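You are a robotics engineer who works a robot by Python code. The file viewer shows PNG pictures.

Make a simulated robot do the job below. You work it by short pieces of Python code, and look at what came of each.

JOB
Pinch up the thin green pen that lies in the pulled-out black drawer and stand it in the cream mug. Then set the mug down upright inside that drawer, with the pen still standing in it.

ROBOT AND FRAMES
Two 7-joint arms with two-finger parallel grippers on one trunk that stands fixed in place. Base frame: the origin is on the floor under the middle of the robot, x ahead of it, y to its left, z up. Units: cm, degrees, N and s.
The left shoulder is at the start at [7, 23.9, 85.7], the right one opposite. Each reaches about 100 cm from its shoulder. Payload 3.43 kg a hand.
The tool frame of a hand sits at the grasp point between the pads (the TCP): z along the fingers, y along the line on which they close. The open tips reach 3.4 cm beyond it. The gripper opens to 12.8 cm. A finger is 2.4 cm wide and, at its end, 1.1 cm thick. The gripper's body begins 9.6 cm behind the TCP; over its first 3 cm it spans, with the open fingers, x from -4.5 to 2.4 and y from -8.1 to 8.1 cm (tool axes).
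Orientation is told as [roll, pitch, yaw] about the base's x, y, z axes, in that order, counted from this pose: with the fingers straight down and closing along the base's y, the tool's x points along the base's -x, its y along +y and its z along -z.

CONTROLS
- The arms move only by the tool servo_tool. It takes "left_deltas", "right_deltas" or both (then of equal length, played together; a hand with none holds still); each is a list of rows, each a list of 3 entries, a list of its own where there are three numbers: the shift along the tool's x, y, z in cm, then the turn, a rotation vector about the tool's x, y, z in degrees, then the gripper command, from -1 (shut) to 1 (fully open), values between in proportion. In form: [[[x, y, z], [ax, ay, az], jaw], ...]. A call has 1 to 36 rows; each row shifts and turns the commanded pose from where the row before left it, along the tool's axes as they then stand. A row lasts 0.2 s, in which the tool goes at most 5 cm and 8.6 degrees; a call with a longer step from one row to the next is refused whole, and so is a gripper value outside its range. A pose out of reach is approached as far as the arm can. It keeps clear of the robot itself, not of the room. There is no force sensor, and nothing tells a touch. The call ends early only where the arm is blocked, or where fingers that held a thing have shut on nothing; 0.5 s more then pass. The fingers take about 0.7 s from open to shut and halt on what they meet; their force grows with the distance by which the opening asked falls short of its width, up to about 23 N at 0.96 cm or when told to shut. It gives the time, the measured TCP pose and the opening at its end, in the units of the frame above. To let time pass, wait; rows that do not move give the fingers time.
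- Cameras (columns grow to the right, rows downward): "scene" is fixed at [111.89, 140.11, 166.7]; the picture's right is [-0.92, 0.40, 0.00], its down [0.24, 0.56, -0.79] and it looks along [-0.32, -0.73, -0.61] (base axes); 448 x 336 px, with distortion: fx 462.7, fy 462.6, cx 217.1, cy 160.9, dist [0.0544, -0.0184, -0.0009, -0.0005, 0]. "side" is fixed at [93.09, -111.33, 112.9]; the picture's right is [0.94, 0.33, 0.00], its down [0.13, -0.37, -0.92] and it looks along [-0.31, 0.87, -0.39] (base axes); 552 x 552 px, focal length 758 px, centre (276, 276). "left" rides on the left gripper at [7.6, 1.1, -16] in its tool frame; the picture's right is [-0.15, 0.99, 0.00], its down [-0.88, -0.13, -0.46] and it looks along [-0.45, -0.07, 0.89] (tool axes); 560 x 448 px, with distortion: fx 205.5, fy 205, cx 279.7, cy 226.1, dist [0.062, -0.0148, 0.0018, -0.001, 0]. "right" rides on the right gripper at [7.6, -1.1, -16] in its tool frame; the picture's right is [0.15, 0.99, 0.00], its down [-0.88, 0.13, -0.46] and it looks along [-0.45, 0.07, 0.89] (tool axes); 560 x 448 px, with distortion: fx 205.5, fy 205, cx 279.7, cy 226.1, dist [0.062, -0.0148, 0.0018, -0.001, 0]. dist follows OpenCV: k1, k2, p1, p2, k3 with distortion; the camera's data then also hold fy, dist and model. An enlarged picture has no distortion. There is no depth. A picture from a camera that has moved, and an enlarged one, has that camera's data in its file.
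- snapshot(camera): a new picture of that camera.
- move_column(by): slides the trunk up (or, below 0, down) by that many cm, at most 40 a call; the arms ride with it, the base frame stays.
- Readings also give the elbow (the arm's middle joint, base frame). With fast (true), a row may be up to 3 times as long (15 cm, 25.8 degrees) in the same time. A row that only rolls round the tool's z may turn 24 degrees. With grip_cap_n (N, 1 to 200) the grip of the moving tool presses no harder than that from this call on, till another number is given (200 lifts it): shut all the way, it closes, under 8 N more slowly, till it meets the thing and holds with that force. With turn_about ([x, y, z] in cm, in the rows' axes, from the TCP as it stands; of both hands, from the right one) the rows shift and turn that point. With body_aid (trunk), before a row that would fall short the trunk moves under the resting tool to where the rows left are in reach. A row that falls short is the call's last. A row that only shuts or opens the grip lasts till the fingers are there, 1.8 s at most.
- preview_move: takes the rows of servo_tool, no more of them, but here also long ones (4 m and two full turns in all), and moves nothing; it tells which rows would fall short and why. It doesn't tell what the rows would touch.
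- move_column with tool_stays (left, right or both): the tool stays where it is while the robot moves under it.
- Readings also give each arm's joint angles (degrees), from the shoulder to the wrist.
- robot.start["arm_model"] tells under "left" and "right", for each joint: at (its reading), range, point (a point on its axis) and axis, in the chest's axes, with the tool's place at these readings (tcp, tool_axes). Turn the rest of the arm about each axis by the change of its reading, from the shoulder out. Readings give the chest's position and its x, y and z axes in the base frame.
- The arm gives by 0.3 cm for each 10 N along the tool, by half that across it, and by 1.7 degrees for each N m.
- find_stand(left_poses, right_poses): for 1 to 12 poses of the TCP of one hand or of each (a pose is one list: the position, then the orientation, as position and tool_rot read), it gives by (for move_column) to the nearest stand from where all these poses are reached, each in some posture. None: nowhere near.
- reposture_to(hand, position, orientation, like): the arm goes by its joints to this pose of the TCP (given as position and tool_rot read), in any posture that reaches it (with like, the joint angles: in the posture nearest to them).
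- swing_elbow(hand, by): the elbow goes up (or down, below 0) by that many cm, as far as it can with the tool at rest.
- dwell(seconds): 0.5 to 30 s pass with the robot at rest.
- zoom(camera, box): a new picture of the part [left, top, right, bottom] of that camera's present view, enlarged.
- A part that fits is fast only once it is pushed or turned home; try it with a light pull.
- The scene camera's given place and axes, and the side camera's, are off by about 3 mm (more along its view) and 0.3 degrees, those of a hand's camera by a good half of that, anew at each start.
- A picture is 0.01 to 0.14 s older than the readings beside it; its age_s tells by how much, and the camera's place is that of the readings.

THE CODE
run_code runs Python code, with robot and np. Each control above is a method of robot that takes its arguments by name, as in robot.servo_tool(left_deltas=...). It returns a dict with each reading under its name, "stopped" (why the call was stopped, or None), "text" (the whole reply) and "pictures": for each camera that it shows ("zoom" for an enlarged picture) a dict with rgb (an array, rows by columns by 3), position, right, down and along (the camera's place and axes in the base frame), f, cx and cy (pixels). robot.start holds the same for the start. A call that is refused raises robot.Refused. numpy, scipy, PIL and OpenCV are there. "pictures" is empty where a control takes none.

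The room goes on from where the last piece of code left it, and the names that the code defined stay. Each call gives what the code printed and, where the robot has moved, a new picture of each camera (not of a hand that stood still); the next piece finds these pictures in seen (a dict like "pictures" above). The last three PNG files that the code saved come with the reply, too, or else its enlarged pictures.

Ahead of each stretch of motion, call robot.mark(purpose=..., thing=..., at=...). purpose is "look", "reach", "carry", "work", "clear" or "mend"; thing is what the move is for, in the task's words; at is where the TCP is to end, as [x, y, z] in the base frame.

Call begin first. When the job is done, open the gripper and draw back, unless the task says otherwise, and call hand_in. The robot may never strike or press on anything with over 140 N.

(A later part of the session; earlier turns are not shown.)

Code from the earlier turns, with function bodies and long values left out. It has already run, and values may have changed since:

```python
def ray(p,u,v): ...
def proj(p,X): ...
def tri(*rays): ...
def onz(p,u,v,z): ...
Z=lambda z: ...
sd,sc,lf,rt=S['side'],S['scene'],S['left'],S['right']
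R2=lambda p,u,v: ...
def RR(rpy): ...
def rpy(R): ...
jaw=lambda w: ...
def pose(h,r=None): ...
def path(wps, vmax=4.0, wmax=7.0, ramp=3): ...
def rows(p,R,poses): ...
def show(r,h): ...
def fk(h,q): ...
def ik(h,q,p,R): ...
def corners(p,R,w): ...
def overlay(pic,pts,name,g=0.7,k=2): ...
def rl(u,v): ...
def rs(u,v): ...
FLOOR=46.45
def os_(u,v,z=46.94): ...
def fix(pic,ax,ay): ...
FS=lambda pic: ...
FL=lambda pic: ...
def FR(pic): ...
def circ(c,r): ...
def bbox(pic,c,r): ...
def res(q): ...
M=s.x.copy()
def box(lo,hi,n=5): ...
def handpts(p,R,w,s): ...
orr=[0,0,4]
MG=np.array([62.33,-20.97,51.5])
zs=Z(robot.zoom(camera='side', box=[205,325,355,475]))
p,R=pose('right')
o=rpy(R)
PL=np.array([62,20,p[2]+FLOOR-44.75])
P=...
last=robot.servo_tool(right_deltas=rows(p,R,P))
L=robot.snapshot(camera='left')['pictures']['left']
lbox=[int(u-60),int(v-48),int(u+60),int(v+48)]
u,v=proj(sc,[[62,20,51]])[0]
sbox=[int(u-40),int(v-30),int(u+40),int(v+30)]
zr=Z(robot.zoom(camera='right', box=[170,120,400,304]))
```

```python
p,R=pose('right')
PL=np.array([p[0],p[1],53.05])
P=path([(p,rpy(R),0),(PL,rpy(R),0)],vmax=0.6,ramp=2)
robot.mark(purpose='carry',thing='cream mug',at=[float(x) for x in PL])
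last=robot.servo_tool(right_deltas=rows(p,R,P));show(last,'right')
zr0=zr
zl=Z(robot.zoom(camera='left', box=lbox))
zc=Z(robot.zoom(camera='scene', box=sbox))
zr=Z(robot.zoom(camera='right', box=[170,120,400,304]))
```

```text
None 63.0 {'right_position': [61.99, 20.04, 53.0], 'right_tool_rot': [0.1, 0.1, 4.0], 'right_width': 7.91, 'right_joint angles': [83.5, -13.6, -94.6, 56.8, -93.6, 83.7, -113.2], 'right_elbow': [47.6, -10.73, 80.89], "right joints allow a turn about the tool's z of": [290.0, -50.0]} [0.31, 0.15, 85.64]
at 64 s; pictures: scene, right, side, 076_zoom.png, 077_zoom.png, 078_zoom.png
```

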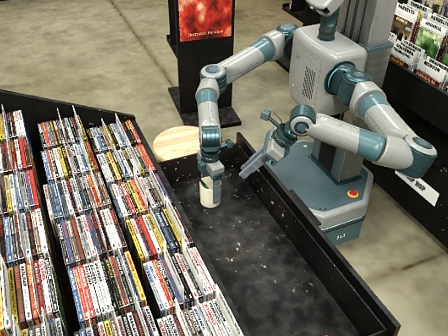

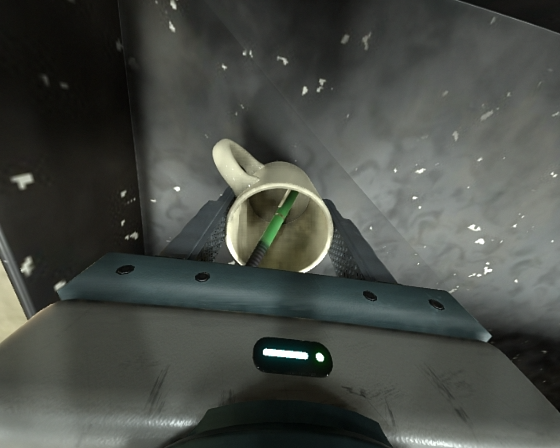

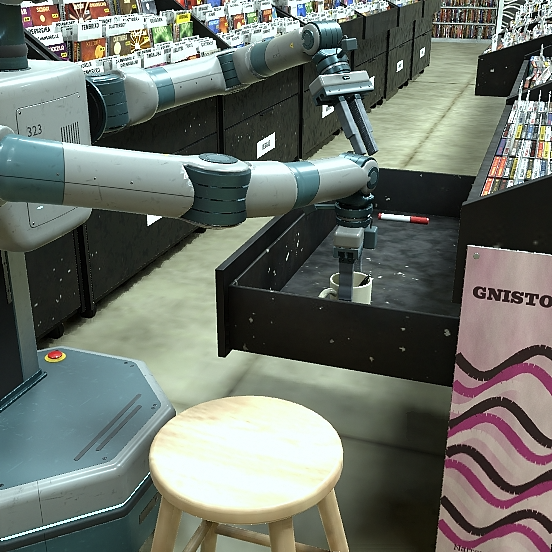

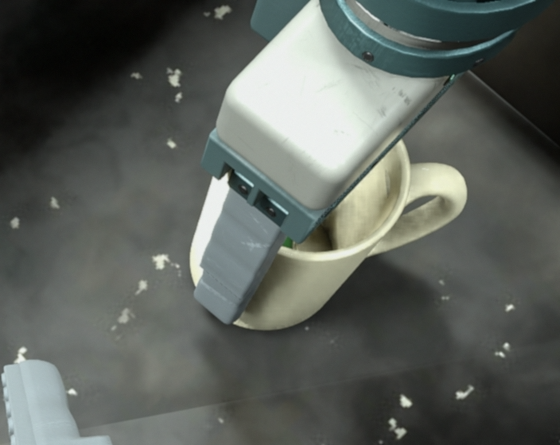

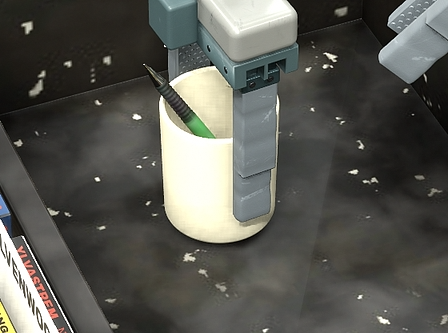

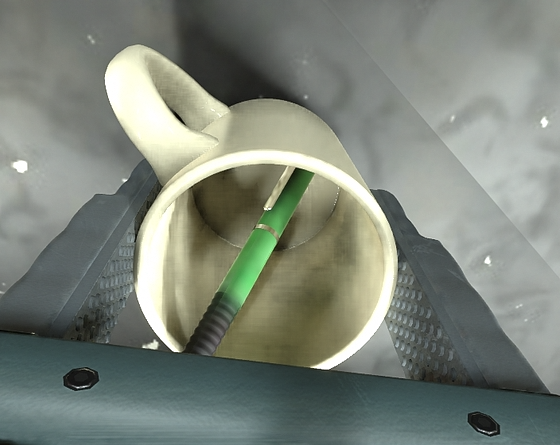

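```python
Rn=robot.snapshot(camera='right')['pictures']['right']
zr2=Z(robot.zoom(camera='right', box=[200,20,520,276]))
def cen(pic,u,v,r=9):
    g=pic['rgb'].astype(float).mean(2);u,v=int(round(u)),int(round(v))
    w=g[v-r:v+r+1,u-r:u+r+1]
    if w.size<(2*r+1)**2: return None
    t=np.clip(w-(np.median(w)+w.max())/2,0,None);yy,xx=np.mgrid[-r:r+1,-r:r+1]
    return u+(t*xx).sum()/t.sum()+.5,v+(t*yy).sum()/t.sum()+.5
for uv in [(405,401),(464,393),(510,307),(160,261),(142,287),(174,77),(171,144),(55,203),(15,222)]:
    c=cen(zl,*uv);X=onz(FL(zl),*c,FLOOR);u,v=proj(FR(zr2),X)[0]
    c2=cen(zr2,u,v) if 10<u<550 and 10<v<435 else None
    if c2: print(X,tri(ray(FL(zl),*c),ray(FR(zr2),*c2)))
zc2=Z(robot.zoom(camera='scene', box=[190,182,230,212]))
overlay(zc2,[[0,0,0]],'zc.png',g=0.7,k=2)
```

```text
[52.24 20.15 46.45] (array([52.11, 20.11, 46.4 ]), [0.13, 0.13])
[50.63 17.87 46.45] (array([50.51, 17.92, 46.64]), [0.14, 0.14])
[52.2  12.9  46.45] (array([52.04, 12.82, 46.39]), [0.16, 0.16])
[66.17 23.7  46.45] (array([66.37, 23.36, 45.55]), [0.02, 0.02])
[65.83 25.3  46.45] (array([65.55, 25.61, 47.18]), [0.12, 0.12])
[73.16 15.97 46.45] (array([73.07, 16.01, 46.19]), [0.22, 0.22])
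[70.54 18.71 46.45] (array([70.65, 18.54, 46.07]), [0.02, 0.02])
at 66 s; pictures: zc.png
```

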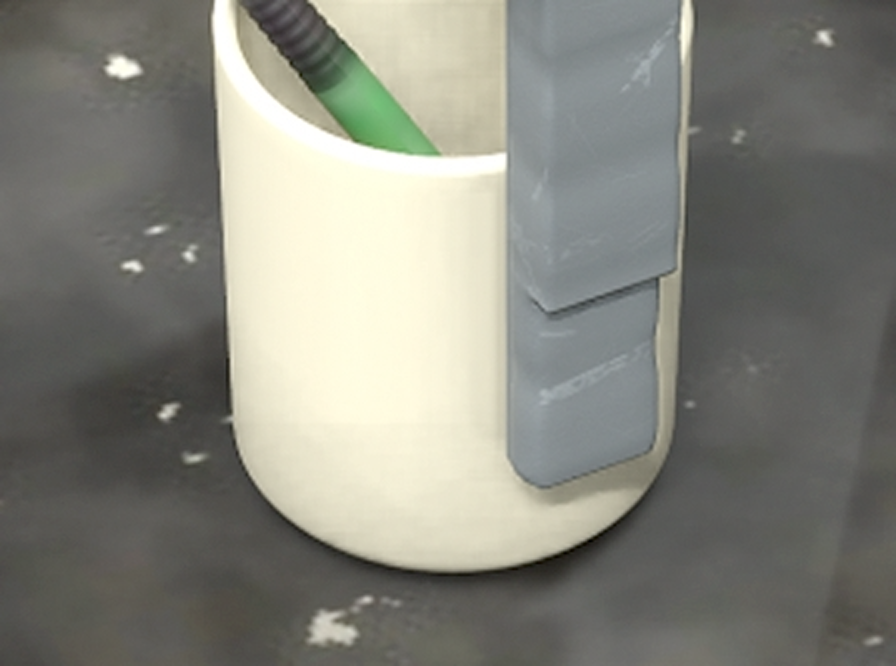

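```python
p,R=pose('right')
robot.mark(purpose='carry',thing='cream mug',at=[float(x) for x in p+[0,0,-0.15]])
last=robot.servo_tool(right_deltas=[[[0,0,0.15],[0,0,0],-1]]);show(last,'right')
UP=np.array([62,14,76.])
robot.mark(purpose='clear',thing='cream mug',at=[float(x) for x in UP])
last=robot.servo_tool(right_deltas=[[[0,0,0],[0,0,0],1]]);show(last,'right')
assert last['right_width']>12
p,R=pose('right');o=rpy(R)
P=path([(p,o,12.8),(p+[0,0,12],o,12.8),(UP,o,12.8)],vmax=3.6)
last=robot.servo_tool(right_deltas=rows(p,R,P));show(last,'right')
zl=Z(robot.zoom(camera='left', box=lbox))
zc=Z(robot.zoom(camera='scene', box=sbox))
zs=Z(robot.zoom(camera='side', box=[290,190,450,350]))
```

```text
None 66.8 {'right_position': [61.98, 20.05, 52.99], 'right_tool_rot': [0.0, 0.2, 3.9], 'right_width': 7.91, 'right_joint angles': [83.5, -13.7, -94.7, 56.5, -93.6, 83.8, -113.3], 'right_elbow': [47.65, -10.69, 80.81], "right joints allow a turn about the tool's z of": [290.0, -50.0]} [0.34, 0.14, 85.55]
None 67.5 {'right_position': [61.86, 19.94, 52.75], 'right_tool_rot': [-0.3, 0.2, 3.9], 'right_width': 12.79, 'right_joint angles': [83.2, -13.8, -94.9, 56.3, -93.7, 83.8, -113.3], 'right_elbow': [47.61, -10.59, 80.52], "right joints allow a turn about the tool's z of": [290.0, -50.0]} [0.37, 0.14, 85.54]
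None 69.9 {'right_position': [61.81, 13.68, 75.98], 'right_tool_rot': [-0.1, 0.0, 4.0], 'right_width': 12.79, 'right_joint angles': [101.0, -4.7, -83.8, 66.8, -82.0, 99.0, -111.2], 'right_elbow': [48.8, -17.35, 93.98], "right joints allow a turn about the tool's z of": [290.0, -60.0]} [0.38, 0.12, 85.54]
at 70 s; pictures: scene, right, side, 086_zoom.png, 087_zoom.png, 088_zoom.png
```

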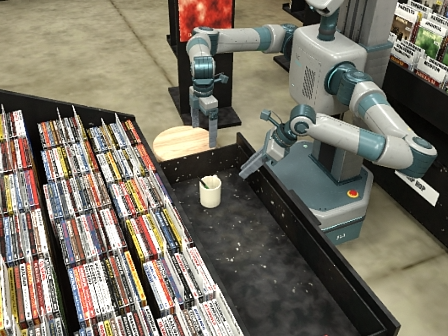

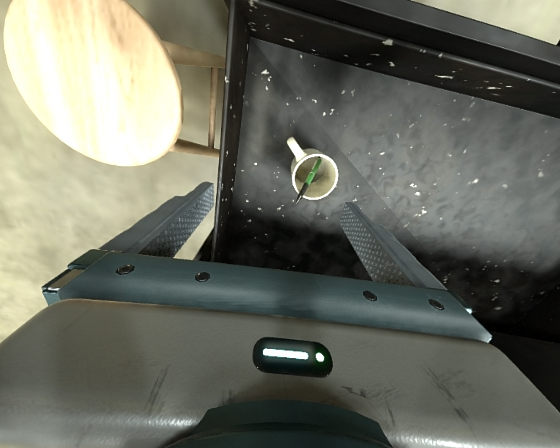

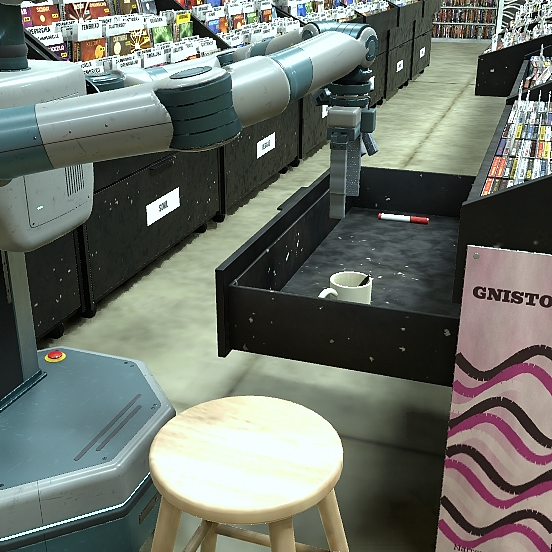

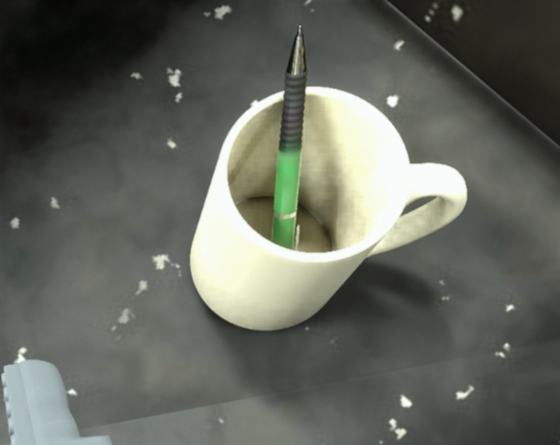

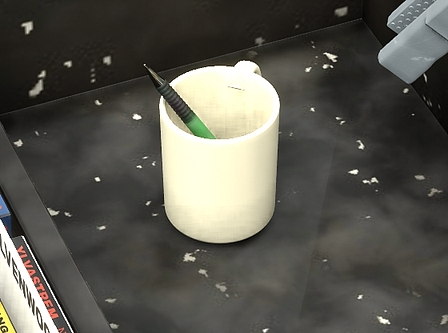

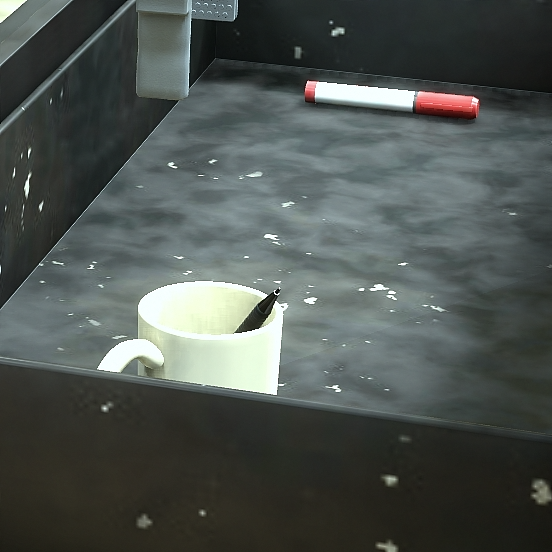

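Request:
hand_in()

```text
Handed in.
```

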